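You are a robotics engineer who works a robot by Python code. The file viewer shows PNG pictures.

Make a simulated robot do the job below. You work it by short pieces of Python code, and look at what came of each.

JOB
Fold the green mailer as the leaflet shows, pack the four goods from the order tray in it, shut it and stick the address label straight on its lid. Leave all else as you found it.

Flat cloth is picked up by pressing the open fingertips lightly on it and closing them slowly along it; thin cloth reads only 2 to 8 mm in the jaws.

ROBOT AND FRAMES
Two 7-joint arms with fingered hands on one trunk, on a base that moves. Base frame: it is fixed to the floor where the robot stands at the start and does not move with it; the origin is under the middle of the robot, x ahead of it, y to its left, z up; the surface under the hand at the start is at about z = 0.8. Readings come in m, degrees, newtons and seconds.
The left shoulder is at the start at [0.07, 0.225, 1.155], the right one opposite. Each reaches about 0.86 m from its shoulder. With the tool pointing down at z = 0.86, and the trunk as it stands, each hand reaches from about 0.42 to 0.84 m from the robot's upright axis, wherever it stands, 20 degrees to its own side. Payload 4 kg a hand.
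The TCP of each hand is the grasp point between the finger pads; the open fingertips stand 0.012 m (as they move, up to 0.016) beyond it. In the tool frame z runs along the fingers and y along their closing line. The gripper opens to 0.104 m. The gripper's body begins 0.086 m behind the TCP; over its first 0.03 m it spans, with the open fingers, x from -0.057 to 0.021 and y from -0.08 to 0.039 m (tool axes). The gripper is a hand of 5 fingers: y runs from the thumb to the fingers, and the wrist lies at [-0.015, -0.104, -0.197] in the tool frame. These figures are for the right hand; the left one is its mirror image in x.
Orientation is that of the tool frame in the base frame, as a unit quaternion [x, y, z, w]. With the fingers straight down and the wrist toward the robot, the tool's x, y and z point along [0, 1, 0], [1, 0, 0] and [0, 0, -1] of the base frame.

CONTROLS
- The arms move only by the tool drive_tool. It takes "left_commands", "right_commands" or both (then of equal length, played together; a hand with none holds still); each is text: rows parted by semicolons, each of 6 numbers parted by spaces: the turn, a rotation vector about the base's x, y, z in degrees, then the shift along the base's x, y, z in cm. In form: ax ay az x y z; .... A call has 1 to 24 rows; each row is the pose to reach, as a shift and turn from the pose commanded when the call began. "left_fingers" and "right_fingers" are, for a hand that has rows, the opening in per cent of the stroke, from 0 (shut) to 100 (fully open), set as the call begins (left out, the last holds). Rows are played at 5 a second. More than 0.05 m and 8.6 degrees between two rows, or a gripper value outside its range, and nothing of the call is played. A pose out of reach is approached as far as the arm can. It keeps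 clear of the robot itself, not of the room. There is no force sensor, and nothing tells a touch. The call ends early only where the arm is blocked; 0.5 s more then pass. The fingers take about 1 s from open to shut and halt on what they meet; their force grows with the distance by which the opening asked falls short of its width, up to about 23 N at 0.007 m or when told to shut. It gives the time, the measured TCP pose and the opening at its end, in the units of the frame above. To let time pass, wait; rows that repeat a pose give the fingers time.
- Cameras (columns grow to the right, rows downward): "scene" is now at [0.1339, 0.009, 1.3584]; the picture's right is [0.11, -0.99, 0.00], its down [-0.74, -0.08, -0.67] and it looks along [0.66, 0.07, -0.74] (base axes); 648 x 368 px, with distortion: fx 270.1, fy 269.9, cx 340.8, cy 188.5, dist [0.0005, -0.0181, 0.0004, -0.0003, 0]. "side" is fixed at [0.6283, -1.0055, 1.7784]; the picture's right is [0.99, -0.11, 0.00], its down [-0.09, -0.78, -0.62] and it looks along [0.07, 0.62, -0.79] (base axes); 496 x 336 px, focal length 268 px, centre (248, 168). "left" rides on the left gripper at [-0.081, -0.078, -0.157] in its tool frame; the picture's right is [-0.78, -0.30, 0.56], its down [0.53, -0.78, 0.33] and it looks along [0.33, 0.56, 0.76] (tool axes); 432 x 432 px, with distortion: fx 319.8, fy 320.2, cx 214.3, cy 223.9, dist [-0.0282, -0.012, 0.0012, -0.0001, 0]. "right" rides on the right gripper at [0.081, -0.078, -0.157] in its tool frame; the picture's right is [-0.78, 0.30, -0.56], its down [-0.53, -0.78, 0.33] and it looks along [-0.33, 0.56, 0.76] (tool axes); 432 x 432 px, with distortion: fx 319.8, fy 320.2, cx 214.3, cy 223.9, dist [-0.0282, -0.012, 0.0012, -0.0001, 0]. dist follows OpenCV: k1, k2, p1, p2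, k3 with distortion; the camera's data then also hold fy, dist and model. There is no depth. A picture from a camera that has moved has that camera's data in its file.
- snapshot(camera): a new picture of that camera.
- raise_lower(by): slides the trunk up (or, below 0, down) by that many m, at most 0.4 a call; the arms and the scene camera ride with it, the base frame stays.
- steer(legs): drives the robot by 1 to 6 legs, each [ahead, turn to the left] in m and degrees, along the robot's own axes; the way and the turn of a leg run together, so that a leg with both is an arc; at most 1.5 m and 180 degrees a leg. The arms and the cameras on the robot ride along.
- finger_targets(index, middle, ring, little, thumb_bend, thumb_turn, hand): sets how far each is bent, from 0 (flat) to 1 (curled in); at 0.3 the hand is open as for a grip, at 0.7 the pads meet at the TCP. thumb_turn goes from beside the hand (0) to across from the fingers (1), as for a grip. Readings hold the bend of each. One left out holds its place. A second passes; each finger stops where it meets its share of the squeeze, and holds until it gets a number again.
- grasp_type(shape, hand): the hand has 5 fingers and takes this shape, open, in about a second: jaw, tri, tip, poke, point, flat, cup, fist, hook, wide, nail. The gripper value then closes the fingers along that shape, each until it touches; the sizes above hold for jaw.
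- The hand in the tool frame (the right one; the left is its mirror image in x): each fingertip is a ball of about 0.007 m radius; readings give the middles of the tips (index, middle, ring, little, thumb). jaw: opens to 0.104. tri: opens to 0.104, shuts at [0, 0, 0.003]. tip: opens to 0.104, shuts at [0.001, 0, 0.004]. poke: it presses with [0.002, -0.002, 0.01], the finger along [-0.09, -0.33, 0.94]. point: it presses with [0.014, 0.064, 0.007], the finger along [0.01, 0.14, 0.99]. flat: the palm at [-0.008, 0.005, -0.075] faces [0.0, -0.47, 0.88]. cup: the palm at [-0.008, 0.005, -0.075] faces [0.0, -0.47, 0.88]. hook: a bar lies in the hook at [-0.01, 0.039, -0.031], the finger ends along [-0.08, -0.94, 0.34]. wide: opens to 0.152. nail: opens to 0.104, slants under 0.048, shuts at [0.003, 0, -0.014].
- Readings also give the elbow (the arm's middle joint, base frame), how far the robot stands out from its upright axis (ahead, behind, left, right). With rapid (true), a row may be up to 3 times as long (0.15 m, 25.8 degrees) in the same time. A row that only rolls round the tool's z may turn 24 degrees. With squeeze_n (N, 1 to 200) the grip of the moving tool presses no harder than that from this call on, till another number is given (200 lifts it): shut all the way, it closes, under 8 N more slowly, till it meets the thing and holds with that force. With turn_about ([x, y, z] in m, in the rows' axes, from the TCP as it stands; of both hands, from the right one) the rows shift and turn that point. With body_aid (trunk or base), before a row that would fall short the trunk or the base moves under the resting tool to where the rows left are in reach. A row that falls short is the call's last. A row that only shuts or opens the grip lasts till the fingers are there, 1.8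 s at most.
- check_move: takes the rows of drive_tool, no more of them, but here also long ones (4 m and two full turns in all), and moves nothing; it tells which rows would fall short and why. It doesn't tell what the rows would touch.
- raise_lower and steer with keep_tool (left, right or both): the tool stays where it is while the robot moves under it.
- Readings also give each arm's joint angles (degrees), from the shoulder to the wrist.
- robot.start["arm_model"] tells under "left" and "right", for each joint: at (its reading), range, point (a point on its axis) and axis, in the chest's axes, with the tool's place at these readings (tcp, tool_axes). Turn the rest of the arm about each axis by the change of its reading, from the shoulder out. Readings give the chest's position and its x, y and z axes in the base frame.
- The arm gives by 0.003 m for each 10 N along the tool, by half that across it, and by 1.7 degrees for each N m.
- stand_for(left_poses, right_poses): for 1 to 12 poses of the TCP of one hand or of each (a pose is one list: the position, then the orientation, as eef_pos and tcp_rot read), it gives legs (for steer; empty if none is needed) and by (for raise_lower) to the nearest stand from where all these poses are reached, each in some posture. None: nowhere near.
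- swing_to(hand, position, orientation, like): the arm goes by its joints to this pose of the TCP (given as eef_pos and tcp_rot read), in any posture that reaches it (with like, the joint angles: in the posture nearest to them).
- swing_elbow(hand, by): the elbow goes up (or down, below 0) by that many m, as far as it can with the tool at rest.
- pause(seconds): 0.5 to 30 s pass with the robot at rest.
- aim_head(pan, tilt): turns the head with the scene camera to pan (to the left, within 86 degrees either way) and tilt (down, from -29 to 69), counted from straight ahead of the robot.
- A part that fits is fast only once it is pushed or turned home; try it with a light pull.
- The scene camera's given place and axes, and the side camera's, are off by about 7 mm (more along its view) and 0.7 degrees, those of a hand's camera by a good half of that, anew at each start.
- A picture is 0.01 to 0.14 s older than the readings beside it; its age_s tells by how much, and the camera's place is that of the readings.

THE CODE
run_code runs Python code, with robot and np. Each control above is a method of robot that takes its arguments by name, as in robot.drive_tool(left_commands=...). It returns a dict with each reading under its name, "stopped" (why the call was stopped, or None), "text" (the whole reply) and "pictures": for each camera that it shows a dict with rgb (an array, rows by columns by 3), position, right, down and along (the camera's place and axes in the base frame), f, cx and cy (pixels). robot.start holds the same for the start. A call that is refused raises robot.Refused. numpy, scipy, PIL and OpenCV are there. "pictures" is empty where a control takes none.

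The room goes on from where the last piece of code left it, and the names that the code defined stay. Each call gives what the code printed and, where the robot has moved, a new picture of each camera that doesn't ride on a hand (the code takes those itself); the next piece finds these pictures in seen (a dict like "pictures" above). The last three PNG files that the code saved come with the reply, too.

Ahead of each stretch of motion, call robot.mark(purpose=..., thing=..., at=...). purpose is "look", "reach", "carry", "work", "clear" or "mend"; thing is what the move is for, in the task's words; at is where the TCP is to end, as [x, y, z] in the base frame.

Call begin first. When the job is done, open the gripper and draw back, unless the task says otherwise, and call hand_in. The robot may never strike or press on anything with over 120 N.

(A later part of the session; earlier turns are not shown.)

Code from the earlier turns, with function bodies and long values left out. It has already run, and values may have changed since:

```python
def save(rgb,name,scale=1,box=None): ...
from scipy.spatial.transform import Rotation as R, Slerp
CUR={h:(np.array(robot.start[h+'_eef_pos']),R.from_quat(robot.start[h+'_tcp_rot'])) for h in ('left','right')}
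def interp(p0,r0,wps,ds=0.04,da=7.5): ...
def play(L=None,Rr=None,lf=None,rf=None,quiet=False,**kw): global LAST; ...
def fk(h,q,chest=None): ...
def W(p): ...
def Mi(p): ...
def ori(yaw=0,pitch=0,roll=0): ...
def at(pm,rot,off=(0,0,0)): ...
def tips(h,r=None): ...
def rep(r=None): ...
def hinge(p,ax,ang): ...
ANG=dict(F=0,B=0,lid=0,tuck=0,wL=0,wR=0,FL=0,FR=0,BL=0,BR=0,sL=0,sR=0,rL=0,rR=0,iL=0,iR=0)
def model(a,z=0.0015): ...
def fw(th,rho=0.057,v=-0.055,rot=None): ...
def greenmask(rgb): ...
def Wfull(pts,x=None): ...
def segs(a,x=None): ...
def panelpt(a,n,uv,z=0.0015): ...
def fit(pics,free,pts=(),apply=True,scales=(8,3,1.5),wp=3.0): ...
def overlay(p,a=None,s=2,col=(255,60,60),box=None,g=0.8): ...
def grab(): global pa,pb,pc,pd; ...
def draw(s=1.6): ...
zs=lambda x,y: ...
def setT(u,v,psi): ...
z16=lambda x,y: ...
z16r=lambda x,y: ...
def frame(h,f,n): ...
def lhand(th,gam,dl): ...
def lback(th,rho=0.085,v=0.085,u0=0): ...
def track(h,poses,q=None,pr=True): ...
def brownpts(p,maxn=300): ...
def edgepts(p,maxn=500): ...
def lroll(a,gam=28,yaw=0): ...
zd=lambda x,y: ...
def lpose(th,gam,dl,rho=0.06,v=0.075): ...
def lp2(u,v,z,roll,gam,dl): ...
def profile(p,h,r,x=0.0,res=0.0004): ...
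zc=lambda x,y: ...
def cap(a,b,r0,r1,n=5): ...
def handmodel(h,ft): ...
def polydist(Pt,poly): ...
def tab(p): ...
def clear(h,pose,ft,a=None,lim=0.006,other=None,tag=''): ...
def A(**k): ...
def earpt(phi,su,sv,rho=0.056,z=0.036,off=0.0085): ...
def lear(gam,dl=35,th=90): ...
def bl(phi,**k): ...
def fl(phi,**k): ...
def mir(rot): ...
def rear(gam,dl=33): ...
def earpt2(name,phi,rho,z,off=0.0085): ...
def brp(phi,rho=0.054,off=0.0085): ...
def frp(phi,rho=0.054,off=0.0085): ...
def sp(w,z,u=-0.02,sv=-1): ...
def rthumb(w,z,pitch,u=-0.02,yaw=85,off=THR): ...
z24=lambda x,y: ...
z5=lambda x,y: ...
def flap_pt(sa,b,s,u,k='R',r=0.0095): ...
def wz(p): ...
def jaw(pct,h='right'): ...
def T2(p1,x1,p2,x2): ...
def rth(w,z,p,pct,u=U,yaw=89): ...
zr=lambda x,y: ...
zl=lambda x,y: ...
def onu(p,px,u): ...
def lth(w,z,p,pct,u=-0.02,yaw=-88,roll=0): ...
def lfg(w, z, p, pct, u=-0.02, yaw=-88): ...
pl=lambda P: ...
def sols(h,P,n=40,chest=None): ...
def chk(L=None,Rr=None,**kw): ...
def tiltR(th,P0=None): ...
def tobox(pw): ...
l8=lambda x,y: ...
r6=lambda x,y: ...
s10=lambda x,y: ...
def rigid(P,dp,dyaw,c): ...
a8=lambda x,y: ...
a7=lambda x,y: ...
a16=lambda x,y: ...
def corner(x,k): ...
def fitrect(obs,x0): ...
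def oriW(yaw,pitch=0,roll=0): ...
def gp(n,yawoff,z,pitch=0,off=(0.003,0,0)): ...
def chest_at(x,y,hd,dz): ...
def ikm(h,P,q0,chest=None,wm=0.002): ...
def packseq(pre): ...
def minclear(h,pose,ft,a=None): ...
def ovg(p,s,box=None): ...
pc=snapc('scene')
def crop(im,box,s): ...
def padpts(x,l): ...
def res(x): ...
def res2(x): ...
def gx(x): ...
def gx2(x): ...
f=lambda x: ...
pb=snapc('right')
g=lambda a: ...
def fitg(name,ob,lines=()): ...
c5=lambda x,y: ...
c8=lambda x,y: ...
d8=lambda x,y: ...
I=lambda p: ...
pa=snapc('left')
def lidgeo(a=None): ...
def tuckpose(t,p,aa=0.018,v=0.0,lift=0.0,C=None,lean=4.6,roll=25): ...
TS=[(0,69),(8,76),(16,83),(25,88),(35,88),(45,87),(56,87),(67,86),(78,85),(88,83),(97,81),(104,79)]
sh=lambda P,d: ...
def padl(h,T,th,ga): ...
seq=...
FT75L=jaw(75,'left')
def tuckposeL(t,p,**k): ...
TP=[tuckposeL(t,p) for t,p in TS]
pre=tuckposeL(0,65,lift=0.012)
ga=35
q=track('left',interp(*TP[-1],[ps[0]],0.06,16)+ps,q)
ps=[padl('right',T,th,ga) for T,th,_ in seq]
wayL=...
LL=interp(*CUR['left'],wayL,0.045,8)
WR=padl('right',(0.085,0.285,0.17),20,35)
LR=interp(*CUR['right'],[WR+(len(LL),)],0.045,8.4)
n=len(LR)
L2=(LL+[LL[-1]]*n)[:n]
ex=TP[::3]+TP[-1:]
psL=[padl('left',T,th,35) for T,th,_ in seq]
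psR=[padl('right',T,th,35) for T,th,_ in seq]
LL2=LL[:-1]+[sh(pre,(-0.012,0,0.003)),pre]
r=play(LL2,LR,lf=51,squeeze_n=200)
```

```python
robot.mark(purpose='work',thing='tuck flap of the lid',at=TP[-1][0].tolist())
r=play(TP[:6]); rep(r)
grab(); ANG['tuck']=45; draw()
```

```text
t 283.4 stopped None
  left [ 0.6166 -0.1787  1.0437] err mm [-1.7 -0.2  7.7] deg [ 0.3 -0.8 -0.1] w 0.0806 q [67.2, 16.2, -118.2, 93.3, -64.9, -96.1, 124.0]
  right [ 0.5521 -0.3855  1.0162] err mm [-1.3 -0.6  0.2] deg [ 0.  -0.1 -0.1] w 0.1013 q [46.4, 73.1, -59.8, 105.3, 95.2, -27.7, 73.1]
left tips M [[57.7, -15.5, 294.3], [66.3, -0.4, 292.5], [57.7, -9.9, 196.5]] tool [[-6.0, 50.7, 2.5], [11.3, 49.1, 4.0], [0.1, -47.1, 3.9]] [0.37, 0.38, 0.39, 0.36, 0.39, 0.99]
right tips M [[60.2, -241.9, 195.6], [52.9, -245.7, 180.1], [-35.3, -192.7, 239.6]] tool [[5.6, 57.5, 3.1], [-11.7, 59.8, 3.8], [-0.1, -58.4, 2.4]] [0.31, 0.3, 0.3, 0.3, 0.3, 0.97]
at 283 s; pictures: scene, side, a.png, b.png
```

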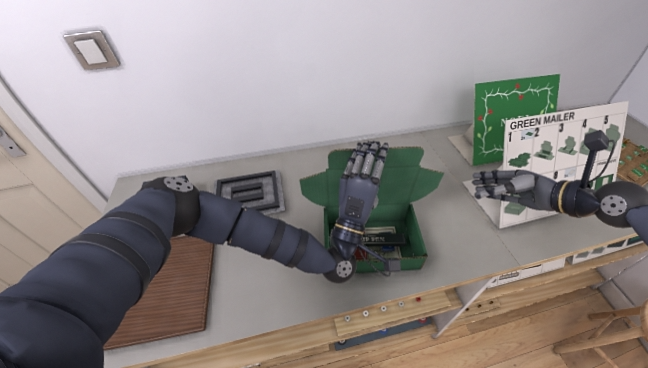

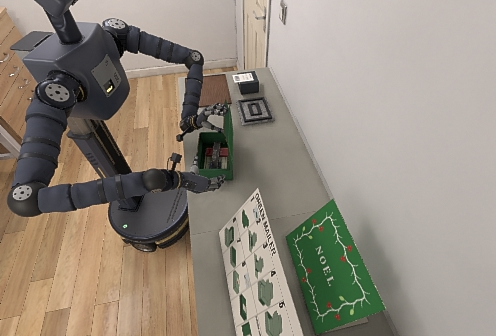

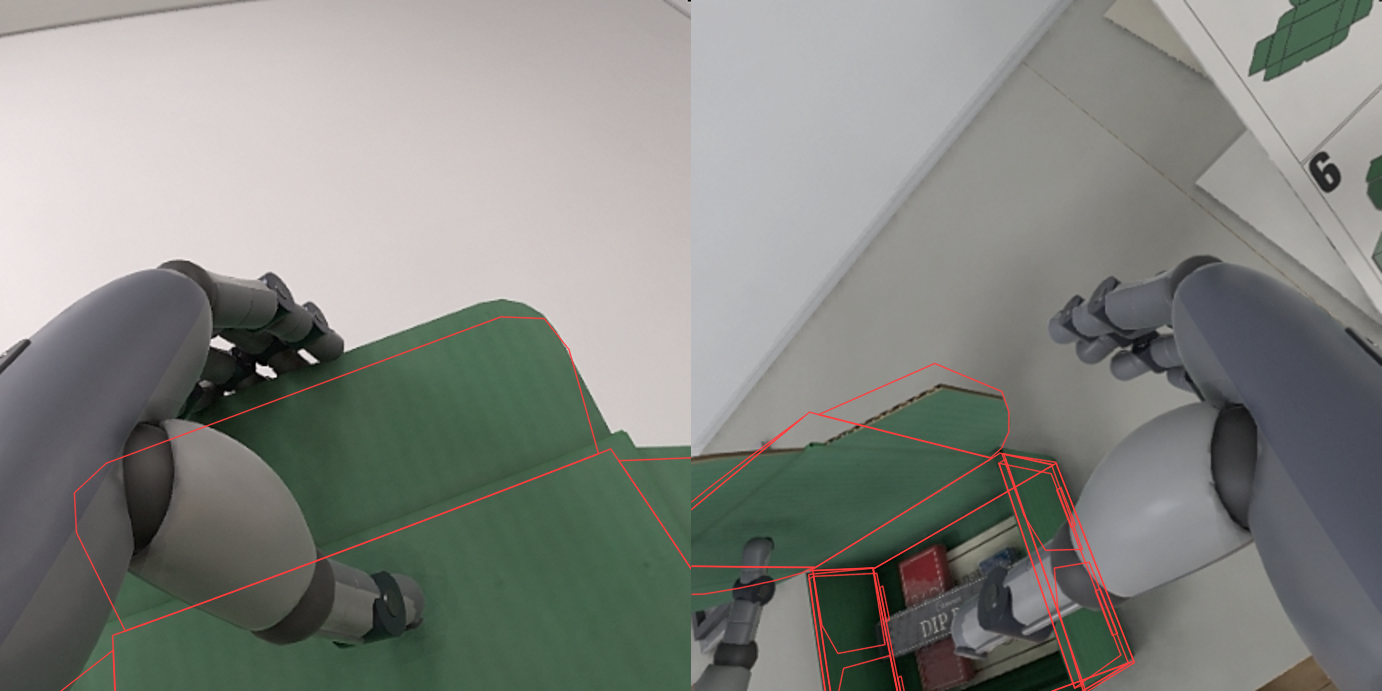

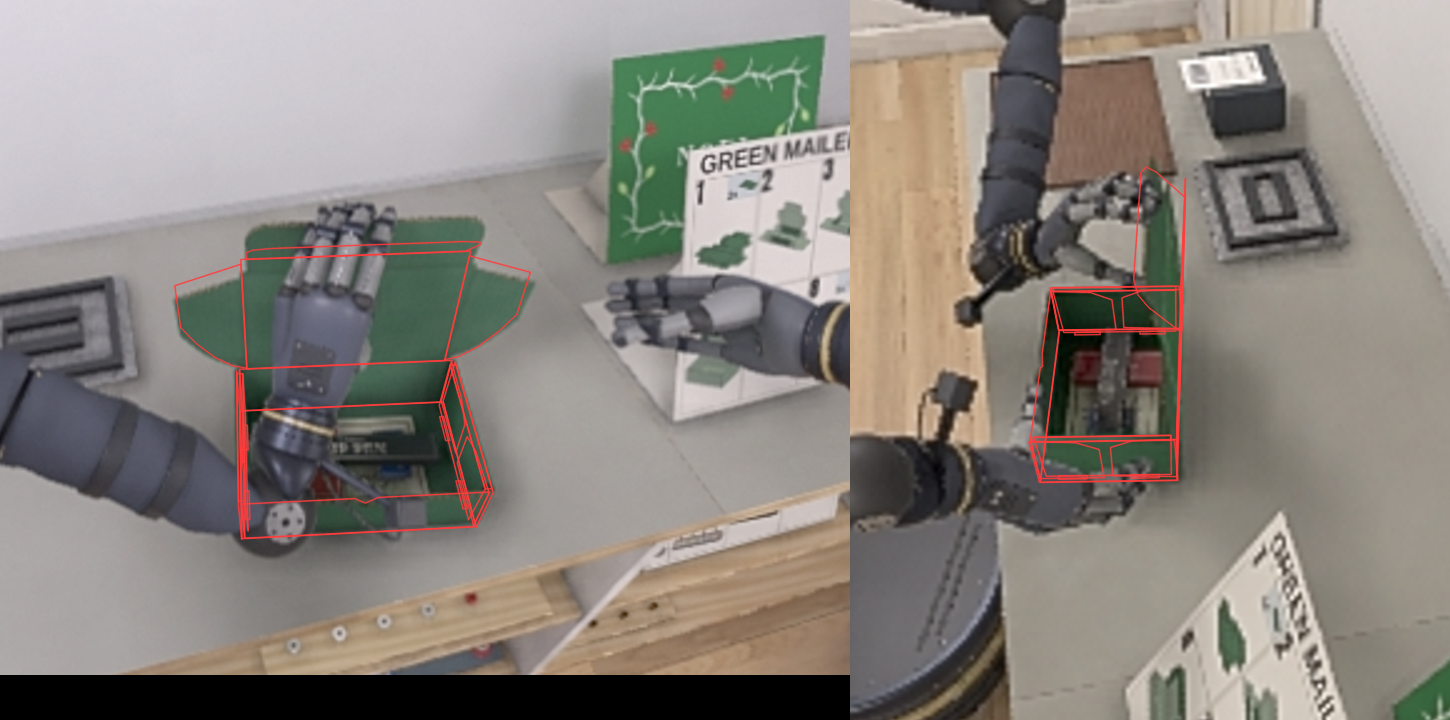

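```python
ANG['tuck']=10; ANG['lid']=8
d=fit([pa,pb,pc,pd],['lid','tuck','u','v','psi','B','wR'])
draw()
save(np.hstack([crop(I(pd),(195,90,255,150),12),crop(I(pa),(100,150,260,310),4.5)]),'c.png')
m=model(ANG); print(np.round(m['lid'][1]*1000,1),np.round(m['tuck'][3]*1000,1))
```

```text
{'lid': 1.7, 'tuck': 10.4, 'u': 4.4, 'v': -0.1, 'psi': -0.1, 'B': 91.0, 'wR': -1.7}
box in table frame [-29.1  -1.8] -10.9
[  68.9 -107.5  223.8] [ 53.8 -80.  289.1]
at 283 s; pictures: a.png, b.png, c.png
```

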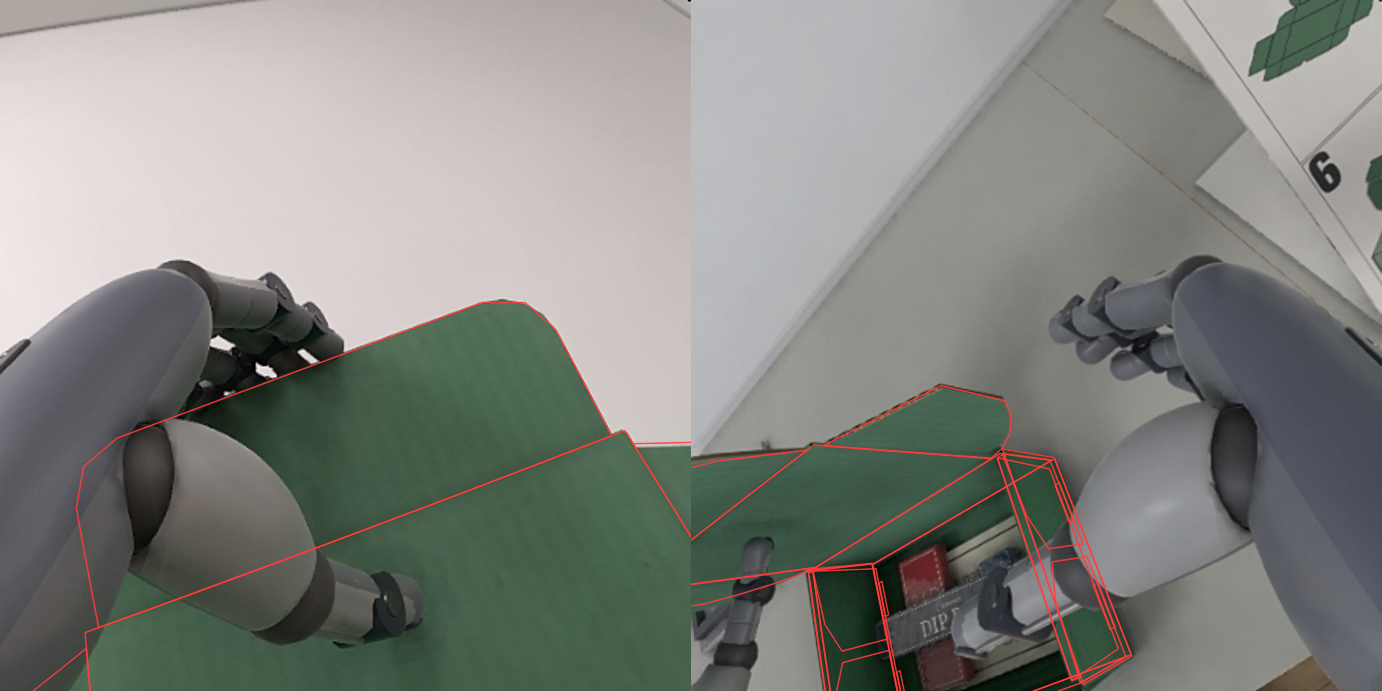

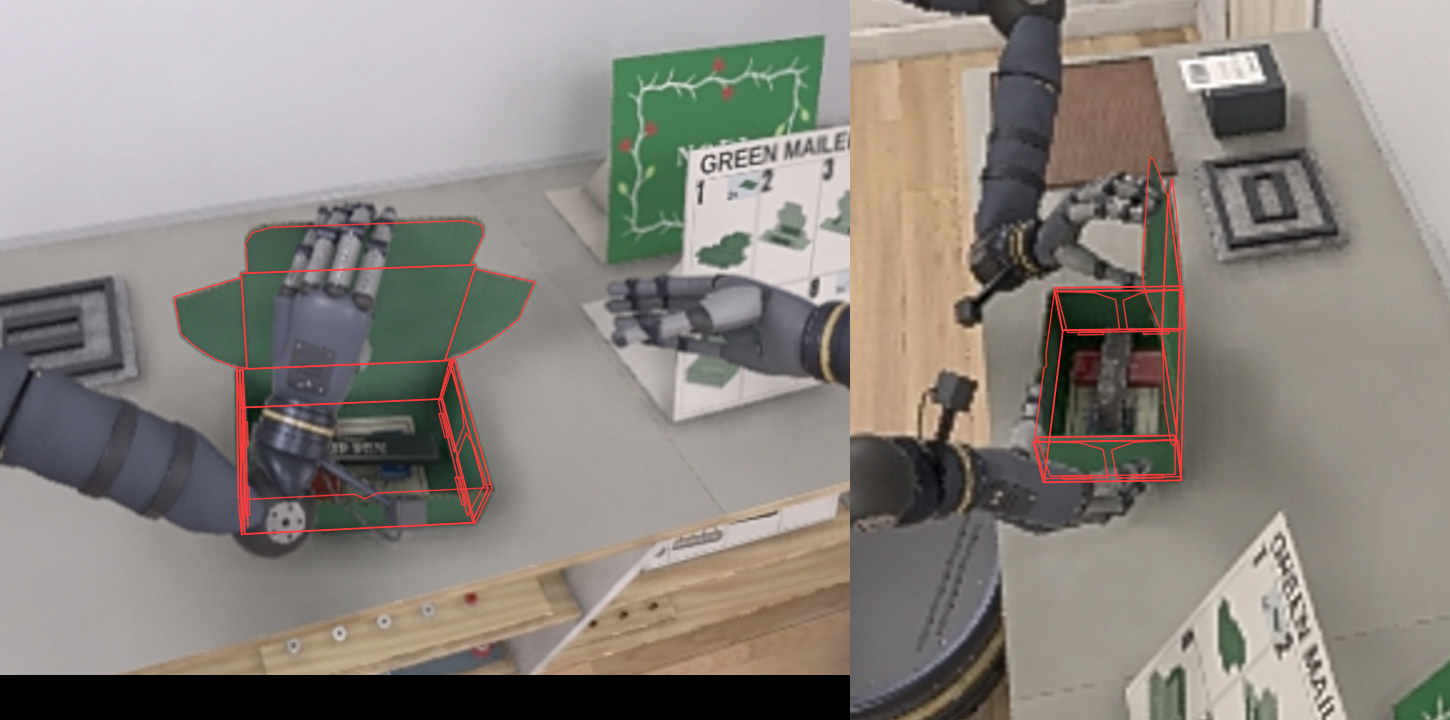

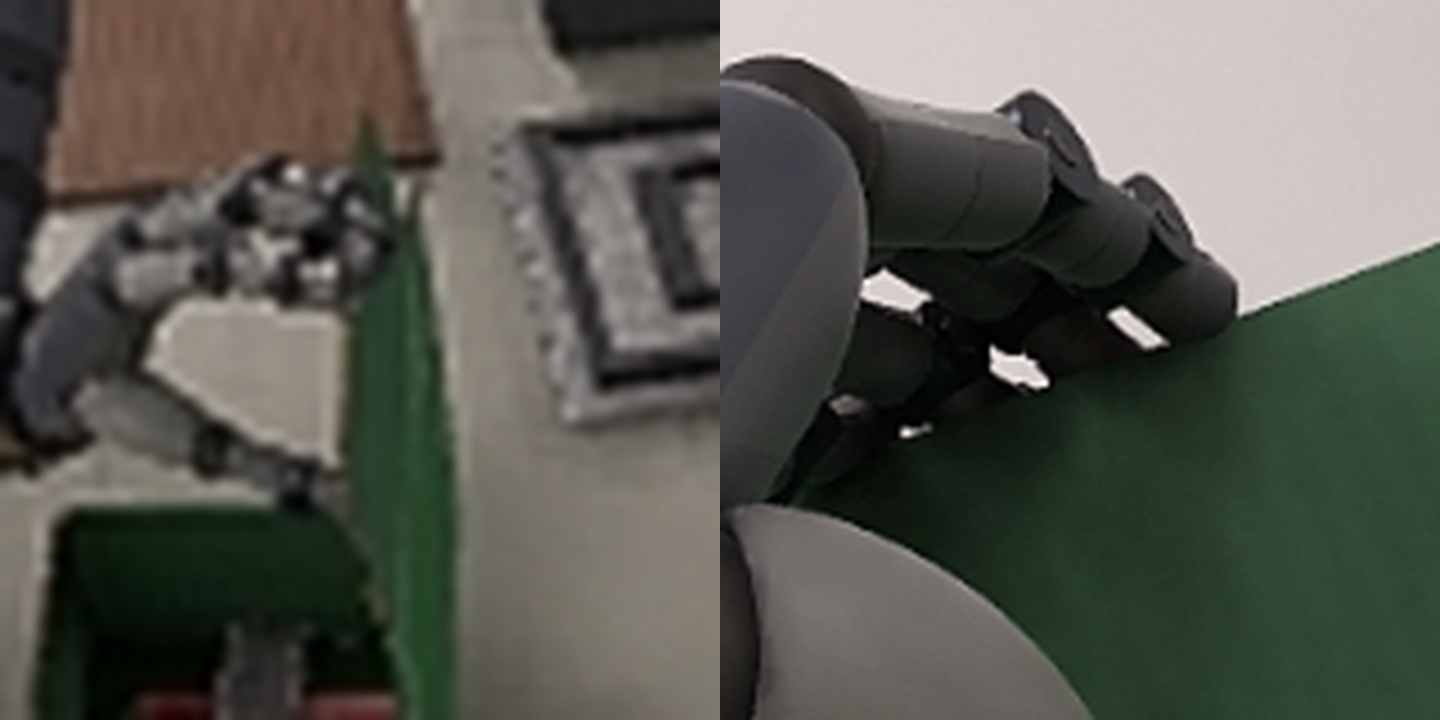

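```python
setT(-33.4,-0.9,-10.9); ANG['B']=87.4; ANG['wR']=0; ANG['lid']=7
old=pa; grab(); print(old['position'],pa['position'])
d=fit([pa,pb],['lid','tuck'])
draw()
m=model(ANG); print(np.round(m['lid'][1]*1000,1),np.round(m['tuck'][3]*1000,1))
s_=robot.snapshot(camera='left'); print(s_['text'][:1500])
```

```text
[ 0.4408 -0.1689  0.9789] [ 0.4408 -0.1689  0.9789]
{'lid': 5.1, 'tuck': 11.7}
box in table frame [-33.4  -0.9] -10.9
[  73.9 -107.5  223.8] [ 57.4 -80.  288.7]
taken
at 283 s; pictures: a.png, b.png
```

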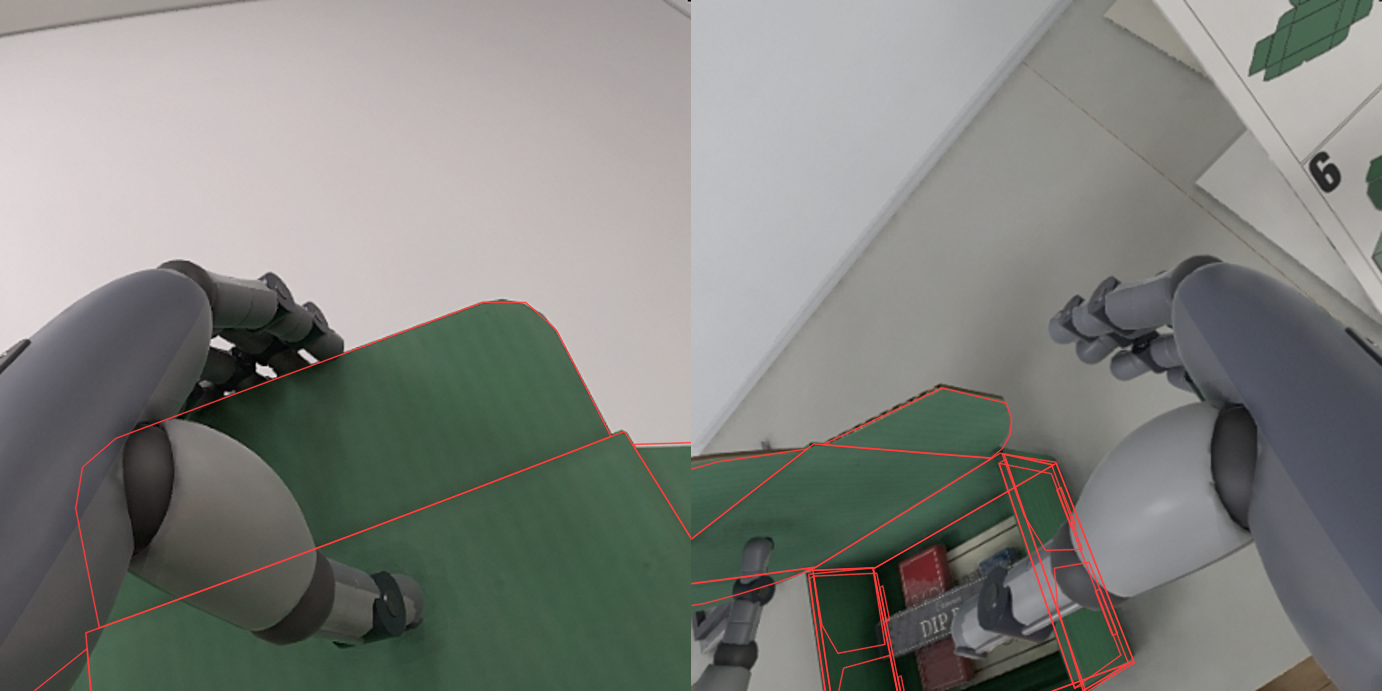

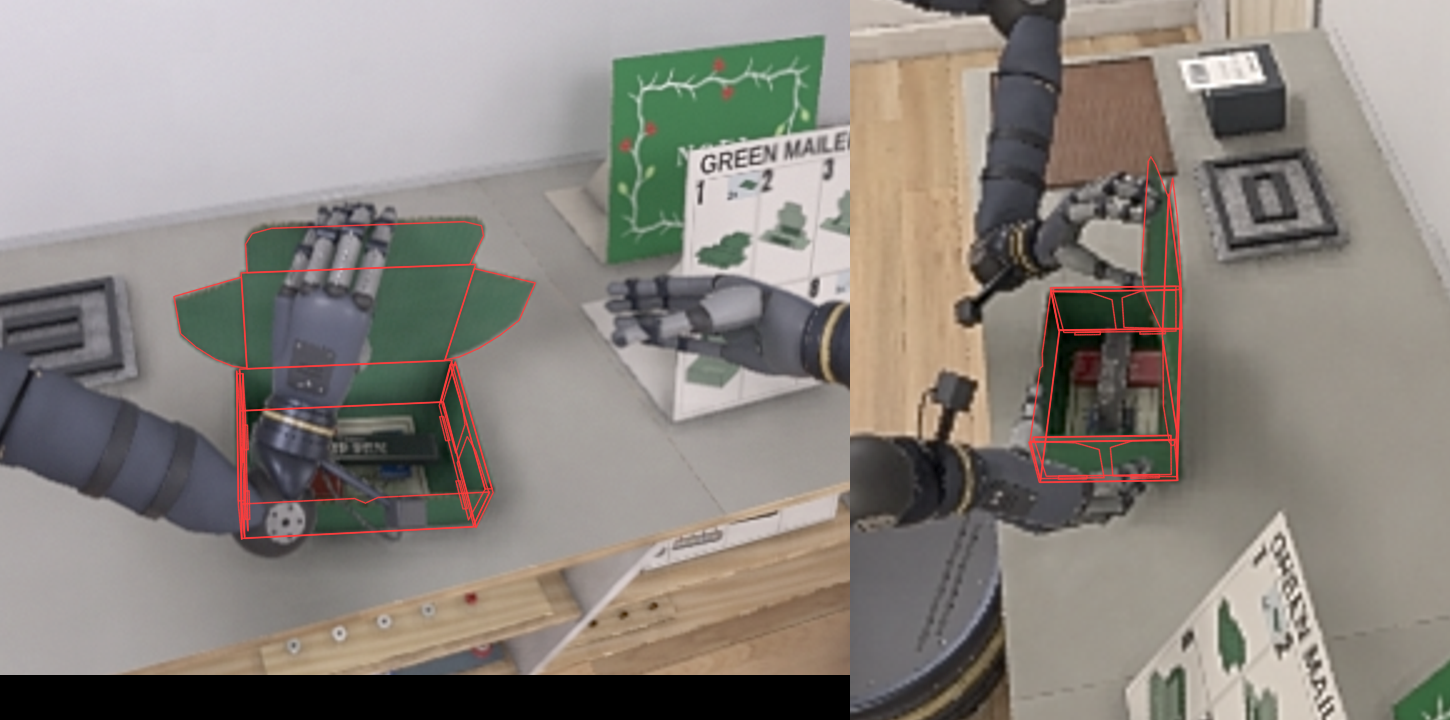

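```python
MT=np.array([0.011,0.0445,0.004])
B0=Mi(CUR['left'][0]+CUR['left'][1].apply(MT)); print(B0)
def ballpose(u,z,p): return at((u,B0[1],z),ori(0,p,-25),MT)
L=[ballpose(B0[0]-0.011,B0[2]-0.0015,88),ballpose(B0[0]-0.022,B0[2]-0.005,89)]
clear('left',L[-1],FT75L,A(tuck=45,lid=2),lim=0.015)
r=play(L); rep(r)
grab(); draw()
```

```text
[0.0682 0.0001 0.28  ]
 tuck/idx -1; tuck/idxT -3; tuck/mid -1; tuck/midT 3; tuck/ring 1; tuck/ringT 6; tuck/lit -4; tuck/litT -2
t 284.3 stopped None
  left [ 0.597  -0.1764  1.0371] err mm [-0.9  0.2  6.5] deg [-0. -1. -0.] w 0.0782 q [63.6, 16.4, -116.7, 93.5, -70.2, -96.8, 121.5]
  right [ 0.5523 -0.3858  1.016 ] err mm [-1.1 -0.9  0. ] deg [ 0.1 -0.2  0. ] w 0.1013 q [46.5, 73.1, -59.8, 105.4, 95.2, -27.8, 73.2]
left tips M [[37.6, -15.5, 282.0], [44.1, 1.3, 281.0], [39.7, -9.6, 190.0]] tool [[-6.1, 44.9, 4.3], [11.9, 43.9, 3.1], [0.1, -47.1, 3.9]] [0.41, 0.41, 0.42, 0.43, 0.39, 0.99]
right tips M [[60.6, -241.9, 195.4], [53.4, -245.7, 179.9], [-35.0, -193.2, 239.4]] tool [[5.6, 57.5, 3.1], [-11.7, 59.8, 3.8], [-0.1, -58.4, 2.4]] [0.31, 0.3, 0.3, 0.3, 0.3, 0.97]
at 285 s; pictures: scene, side, a.png, b.png
```

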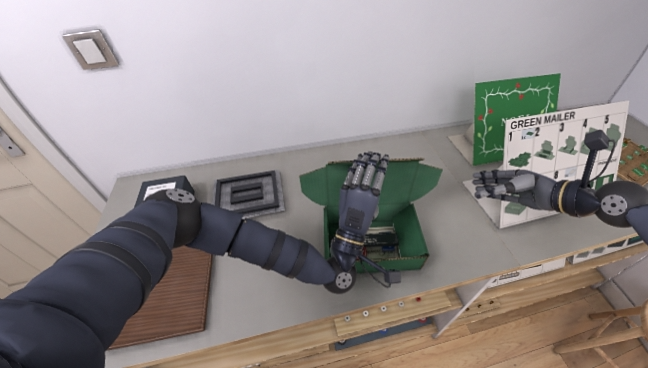

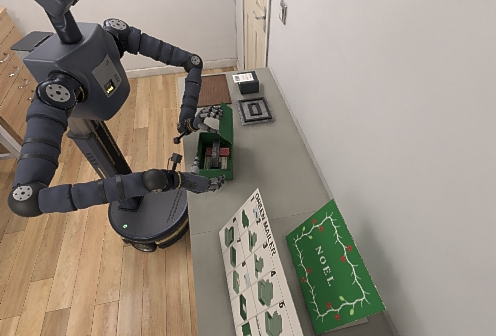

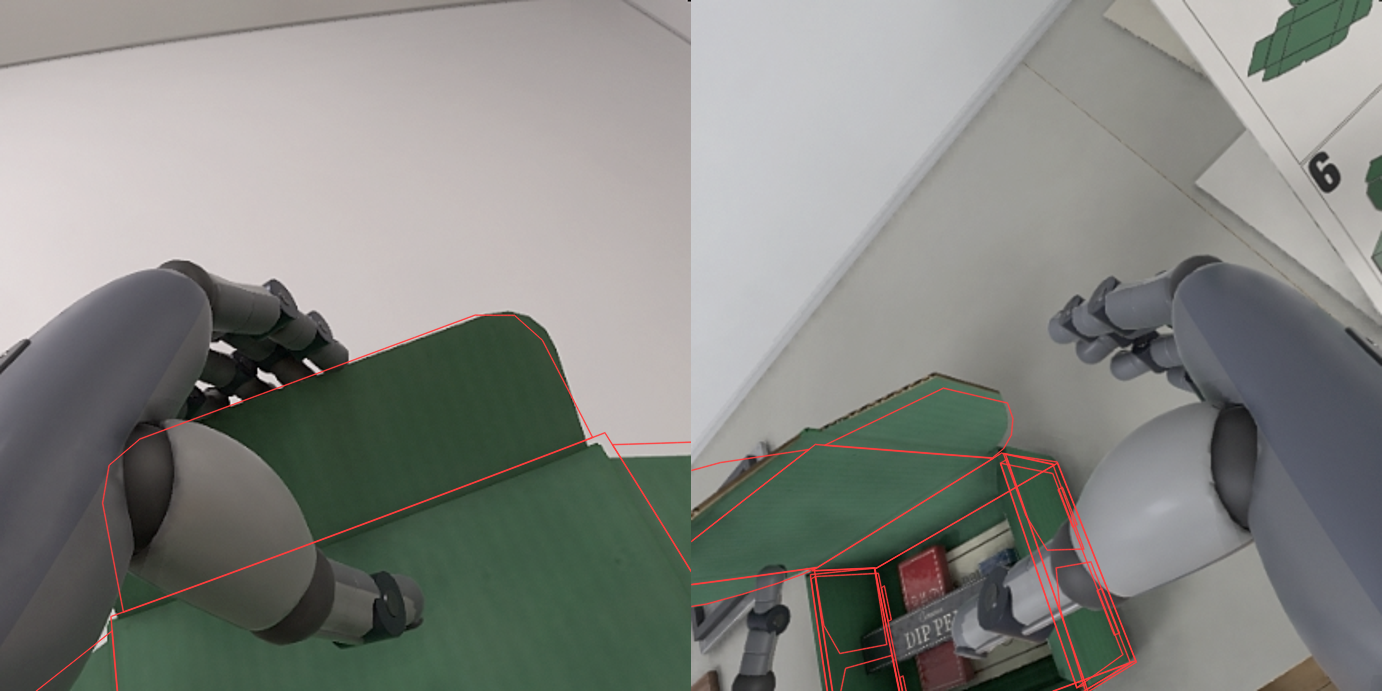

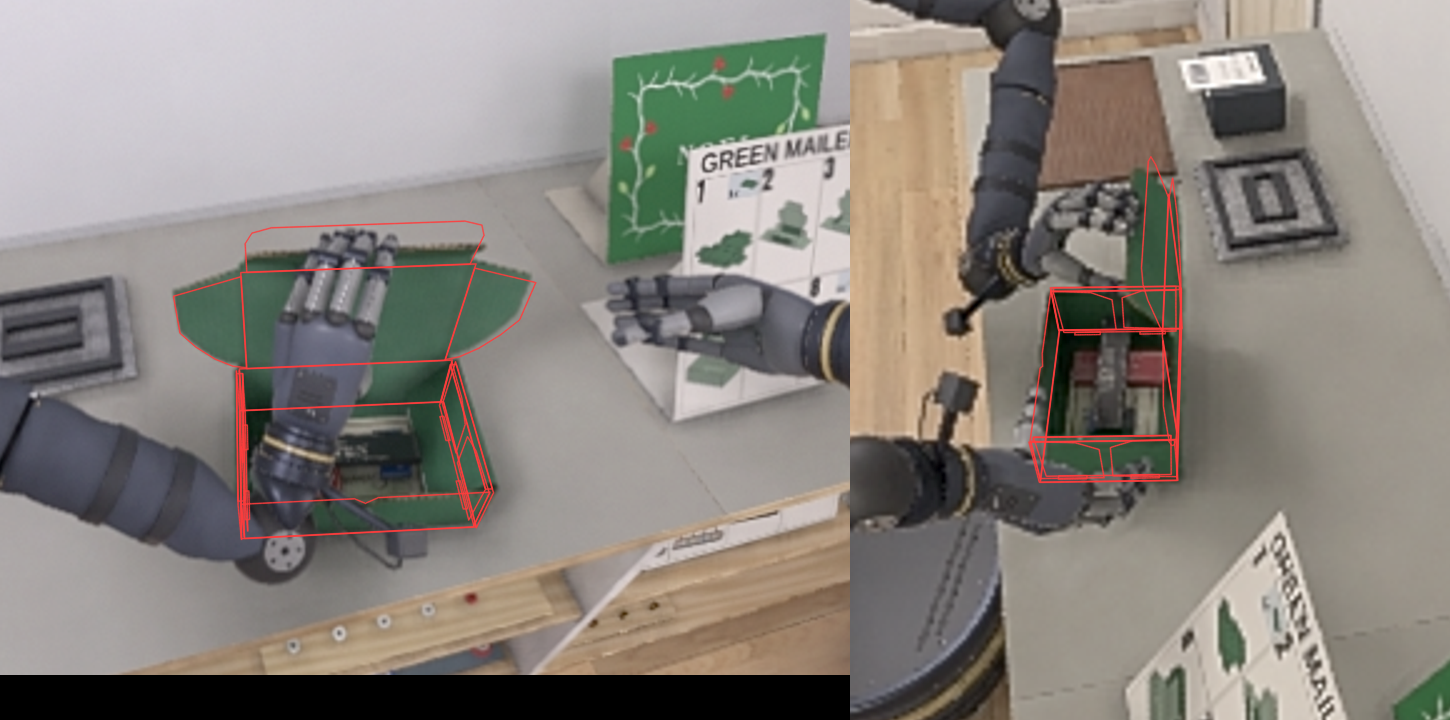

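```python
grab()
g=lambda a:(255*(a/255.)**0.7).astype(np.uint8)
save(g(crop(I(pc),(290,140,460,300),6)),'a.png')
save(g(crop(I(pd),(165,90,250,190),10)),'b.png')
save(g(crop(I(pb),(0,220,300,432),4)),'c.png')
P=(np.array(r['left_eef_pos']),R.from_quat(r['left_tcp_rot']))
clear('left',P,np.array(r['left_fingertips']),A(tuck=45,lid=0),lim=0.03)
print(np.round(Mi(fk('left',np.array(r['left_joint angles']))[2]),3))
```

```text
tuck/idx 8; tuck/idxT 1; tuck/mid 5; tuck/midT -0; tuck/ring 3; tuck/ringT 2; tuck/lit 3; tuck/litT 1
[[-0.407  0.253  0.444]
 [-0.396  0.322  0.444]
 [-0.307  0.336  0.401]
 [-0.103  0.353  0.293]
 [-0.102  0.269  0.235]
 [-0.136  0.088  0.132]
 [-0.096  0.07   0.165]]
at 285 s; pictures: a.png, b.png, c.png
```

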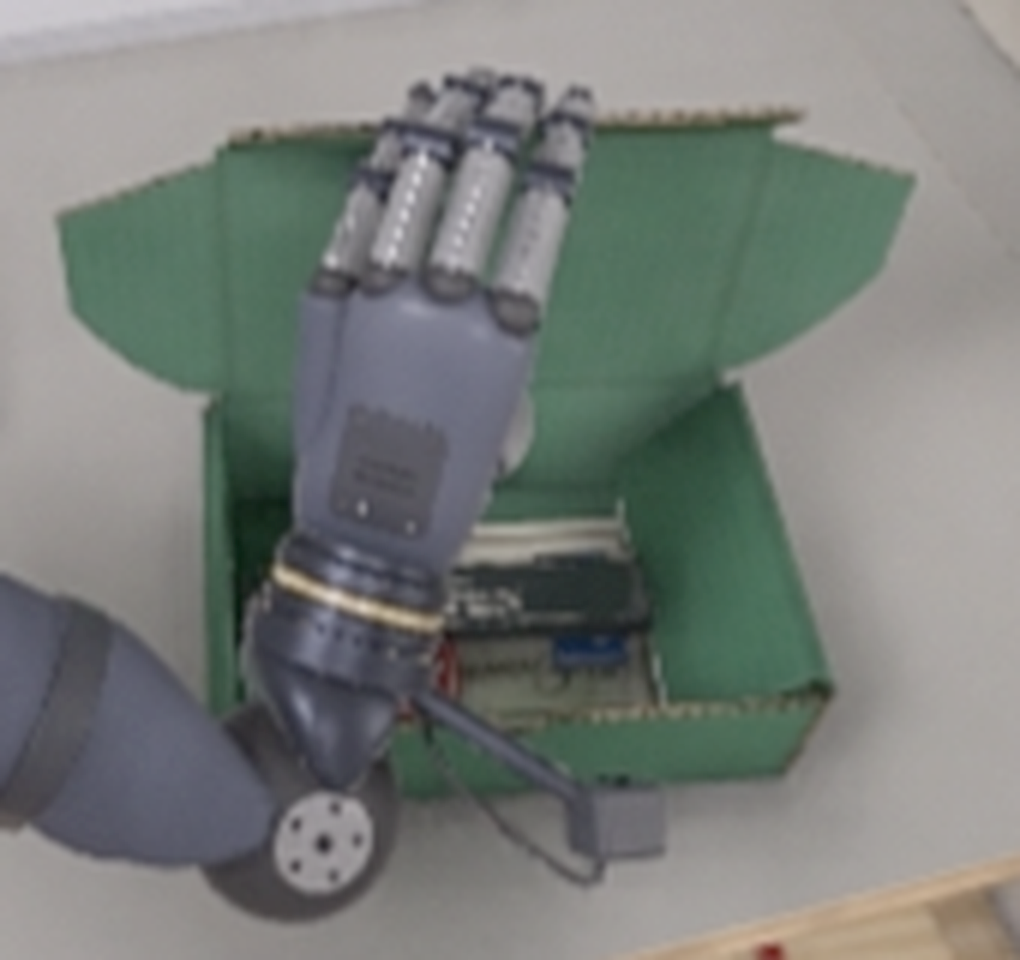

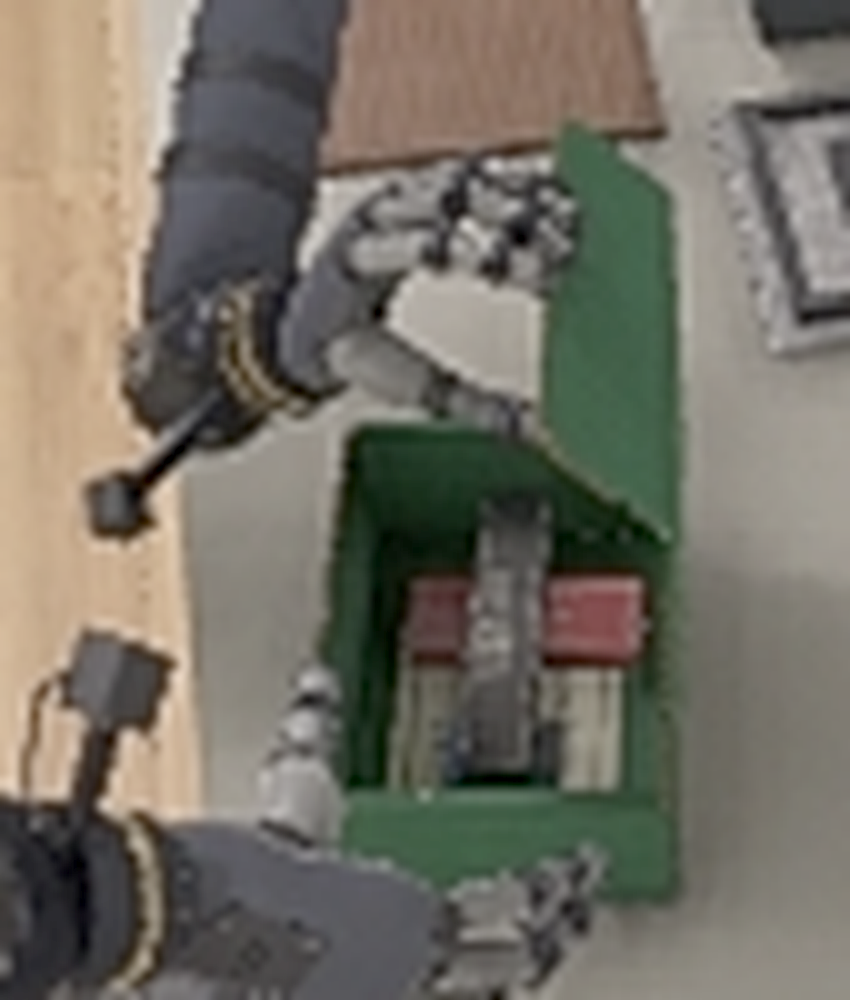

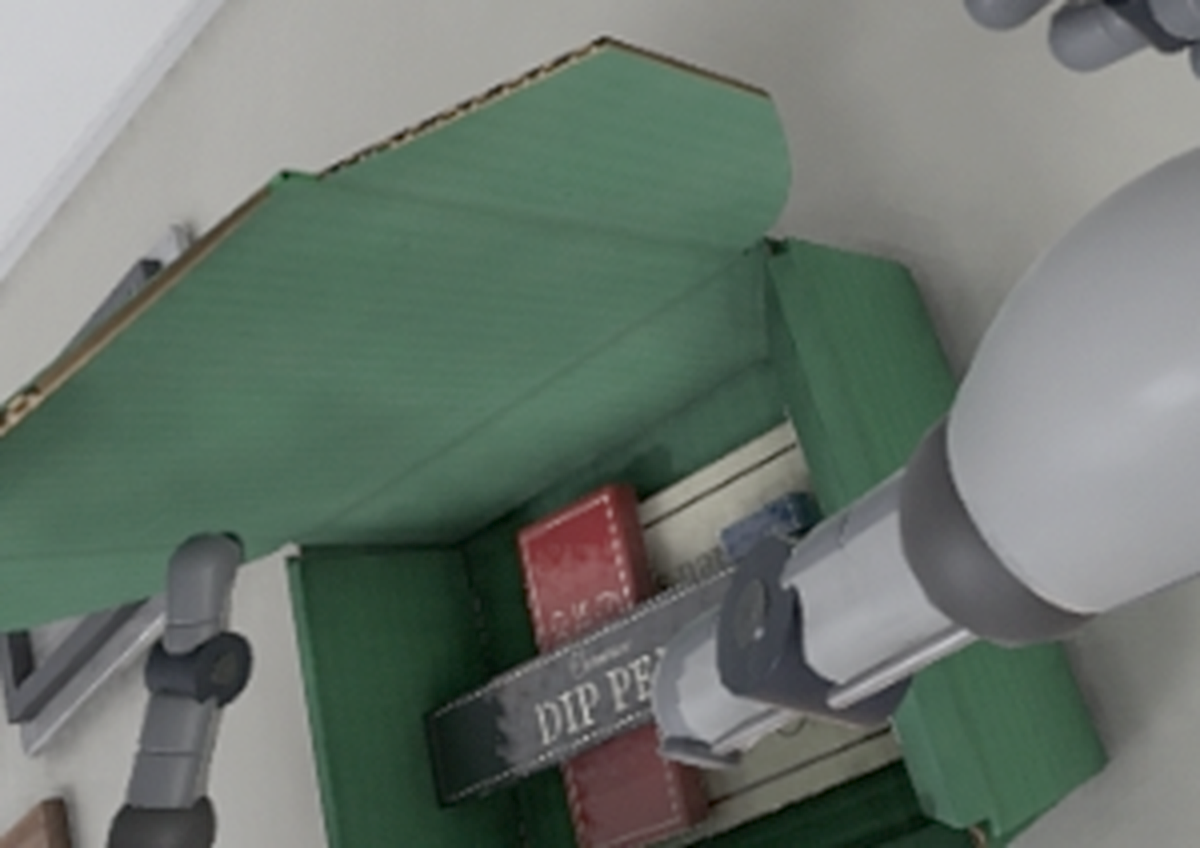

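```python
ANG.update(tuck=42,lid=0,iR=65,rR=85,sR=88)
c6=lambda x,y:(290+x/6-0.5,140+y/6-0.5); c4=lambda x,y:(x/4-0.5,220+y/4-0.5)
pts=[(pb,'wR',(.271,-.1715,0.003),c4(607,52)),(pb,'wR',(.2155,-.1715,0.003),c4(770,100)),(pc,'wR',(.271,-.1715),c6(915,178)),(pc,'wL',(.271,.1715),c6(57,215)),
     (pc,'iR',(.0705,-.2695),c6(617,478))]
d=fit([pa,pb,pc,pd],['lid','tuck','B','F','sR','rR','iR'],pts=pts)
draw()
```

```text
{'lid': 6.7, 'tuck': 46.2, 'B': 82.9, 'F': 92.3, 'sR': 86.5, 'rR': 93.0, 'iR': 51.6}
  resid wR (0.271, -0.1715, 0.003) [ 3.4 -1.1]
  resid wR (0.2155, -0.1715, 0.003) [3.3 0.1]
box in table frame [-33.4  -0.9] -10.9
at 285 s; pictures: a.png, b.png
```

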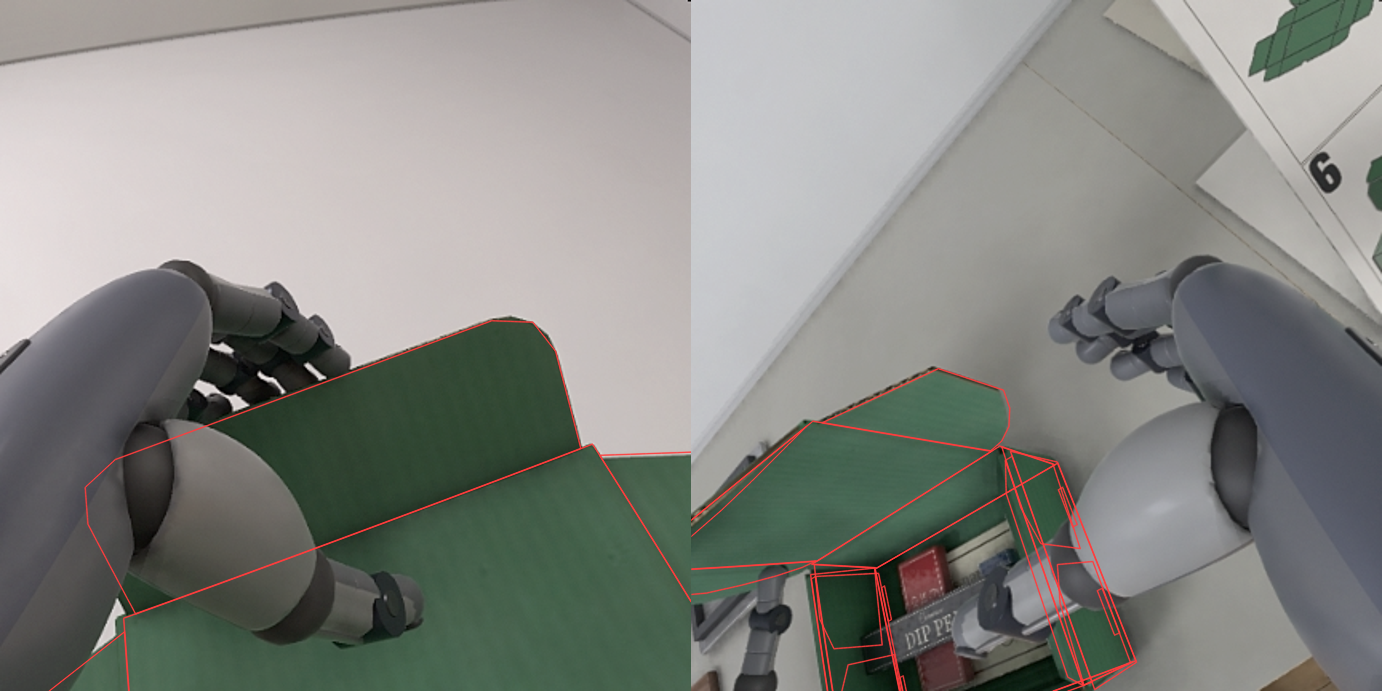

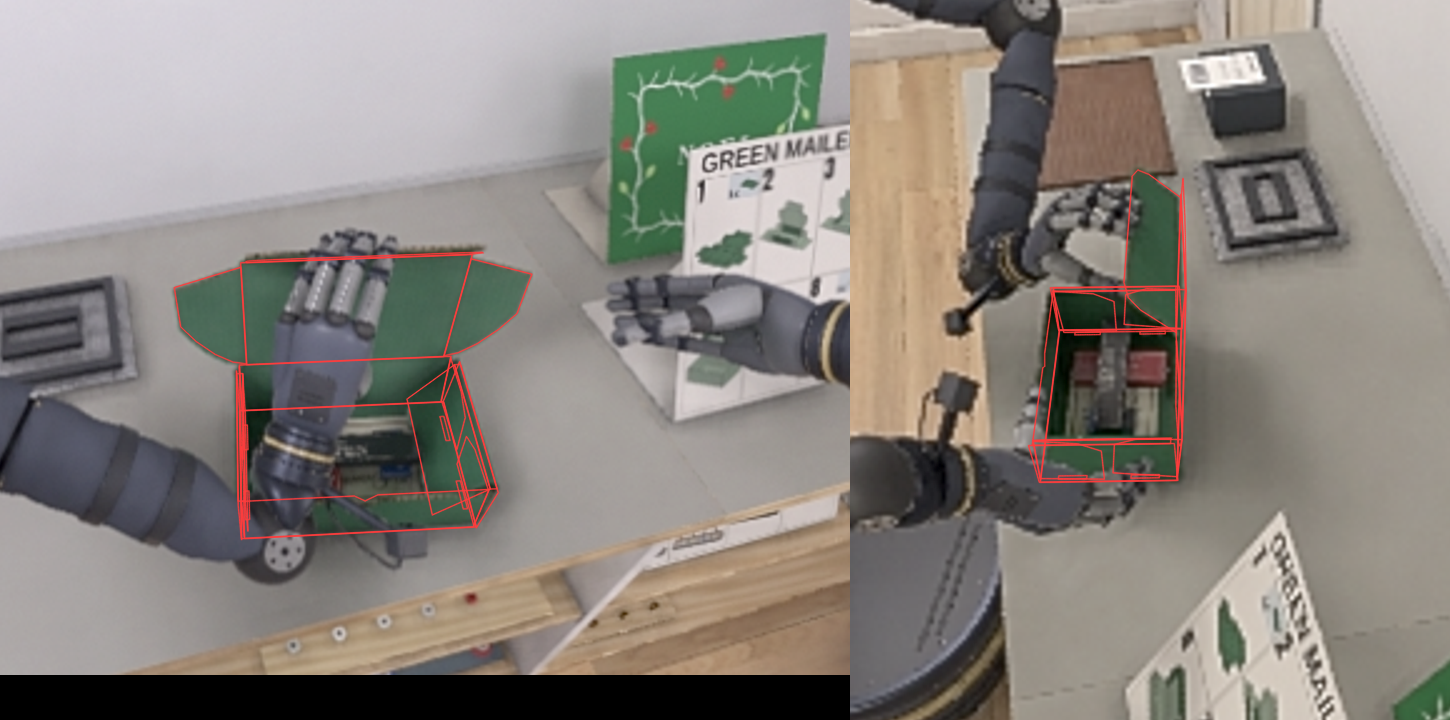

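```python
import linecache,re
ks=sorted([k for k in linecache.cache if re.fullmatch(r'code\d+',k)],key=lambda k:int(k[4:])); print(ks[:3],ks[-3:],len(ks))
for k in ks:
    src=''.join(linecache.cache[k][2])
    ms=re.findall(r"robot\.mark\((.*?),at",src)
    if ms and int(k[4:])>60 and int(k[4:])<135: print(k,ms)
```

```text
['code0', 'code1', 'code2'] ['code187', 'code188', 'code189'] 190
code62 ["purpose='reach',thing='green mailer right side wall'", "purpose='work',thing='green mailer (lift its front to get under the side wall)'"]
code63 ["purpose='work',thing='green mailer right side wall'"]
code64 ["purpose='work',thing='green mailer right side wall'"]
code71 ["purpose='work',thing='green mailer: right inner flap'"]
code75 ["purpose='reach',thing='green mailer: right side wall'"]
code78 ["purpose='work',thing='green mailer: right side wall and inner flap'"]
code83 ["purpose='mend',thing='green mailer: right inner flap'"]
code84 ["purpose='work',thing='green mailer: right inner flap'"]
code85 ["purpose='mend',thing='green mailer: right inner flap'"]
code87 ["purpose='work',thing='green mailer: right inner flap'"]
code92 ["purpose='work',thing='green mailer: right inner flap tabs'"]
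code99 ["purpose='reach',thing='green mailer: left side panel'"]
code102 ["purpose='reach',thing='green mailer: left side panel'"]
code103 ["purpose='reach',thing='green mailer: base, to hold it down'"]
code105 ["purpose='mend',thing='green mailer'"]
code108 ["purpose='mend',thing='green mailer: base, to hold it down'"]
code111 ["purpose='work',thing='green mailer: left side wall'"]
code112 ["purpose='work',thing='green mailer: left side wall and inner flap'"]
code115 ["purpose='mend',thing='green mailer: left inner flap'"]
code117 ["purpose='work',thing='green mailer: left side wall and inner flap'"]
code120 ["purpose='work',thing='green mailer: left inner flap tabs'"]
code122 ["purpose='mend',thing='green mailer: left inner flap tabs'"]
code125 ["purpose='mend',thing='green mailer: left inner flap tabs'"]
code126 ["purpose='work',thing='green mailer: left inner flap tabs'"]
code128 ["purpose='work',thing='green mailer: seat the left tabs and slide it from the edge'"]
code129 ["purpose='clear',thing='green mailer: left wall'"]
at 285 s; pictures: none, as the robot has not moved
```

```python
m=model(ANG); E=m['tuck'][3][[0,2]]; C=m['lid'][1][[0,2]]; Bm=tips('left')[1][[0,2]]; Bc=Mi(CUR['left'][0]+CUR['left'][1].apply(MT))[[0,2]]
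print('E',E,'C',C,'ball-E',Bm-E,'cmd-E',Bc-E)
ST=[(56,86,85,86),(66,83.5,86,83),(76,81,86.5,80),(86,79,87,77),(95,77,87,74),(103,76,87,72)]
L=[]
for t,al,B,p in ST:
    a=A(tuck=t,B=B,lid=180-B-al); E=model(a)['tuck'][3][[0,2]]
    fd=np.array([0.077,0.0015])-E; fd/=np.linalg.norm(fd)
    b=E+np.array([0.009,0.009])+fd*0.006
    P=ballpose(b[0],b[1],p); L.append(P); print(t,np.round(b,4),np.round(Mi(P[0]),3),end=' '); clear('left',P,FT75L,a,lim=0.012,other=(CUR['right'],jaw(100)))
q=track('left',L); chk(L)
```

```text
E [0.0393 0.2702] C [0.0872 0.2234] ball-E [0.0048 0.0108] cmd-E [0.0069 0.0048]
56 [0.0254 0.26  ] [ 0.014 -0.008  0.216]  tuck/idx 0; tuck/idxT -3; tuck/mid -1; tuck/midT 1; tuck/ring 1; tuck/ringT 3; tuck/lit -3; tuck/litT -2
66 [0.0122 0.2463] [-0.001 -0.008  0.203]  tuck/idx 0; tuck/idxT -3; tuck/mid 0; tuck/midT -1; tuck/ring 1; tuck/ringT 1; tuck/lit -3; tuck/litT -2
76 [0.0026 0.2313] [-0.013 -0.008  0.189]  tuck/idx 1; tuck/idxT -3; tuck/mid 1; tuck/midT -3; tuck/ring 0; tuck/ringT -2; tuck/lit -2; tuck/litT -3
86 [-0.0027  0.2165] [-0.021 -0.008  0.175]  tuck/idx 1; tuck/idxT -3; tuck/mid 1; tuck/midT -5; tuck/ring -1; tuck/ringT -5; tuck/lit -1; tuck/litT -4
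95 [-0.0048  0.203 ] [-0.025 -0.008  0.162]  tuck/idx 2; tuck/idxT -4; tuck/mid -0; tuck/midT -7; tuck/ring -2; tuck/ringT -8; tuck/lit -1; tuck/litT -5
103 [-0.0033  0.1927] [-0.025 -0.008  0.153]  tuck/idx 2; tuck/idxT -4; tuck/mid -1; tuck/midT -7; tuck/ring -4; tuck/ringT -6; tuck/lit -1; tuck/litT -6
[  61   16 -117   96  -69  -98  120] e0.000 elbow [-0.11  0.35  0.28] wrist [-0.165  0.089  0.124]
[  59   16 -117   98  -69  -99  119] e0.000 elbow [-0.12  0.35  0.27] wrist [-0.185  0.089  0.121]
[  57   16 -118   99  -67 -100  119] e0.000 elbow [-0.12  0.35  0.26] wrist [-0.201  0.089  0.116]
[  56   15 -118   99  -66 -100  119] e0.000 elbow [-0.13  0.35  0.25] wrist [-0.212  0.089  0.112]
[  55   15 -117  100  -64  -99  120] e0.000 elbow [-0.13  0.35  0.25] wrist [-0.22   0.089  0.11 ]
[  54   15 -117   99  -63  -99  121] e0.000 elbow [-0.13  0.35  0.25] wrist [-0.221  0.089  0.107]
every row is in reach
at 285 s; pictures: scene, side
```

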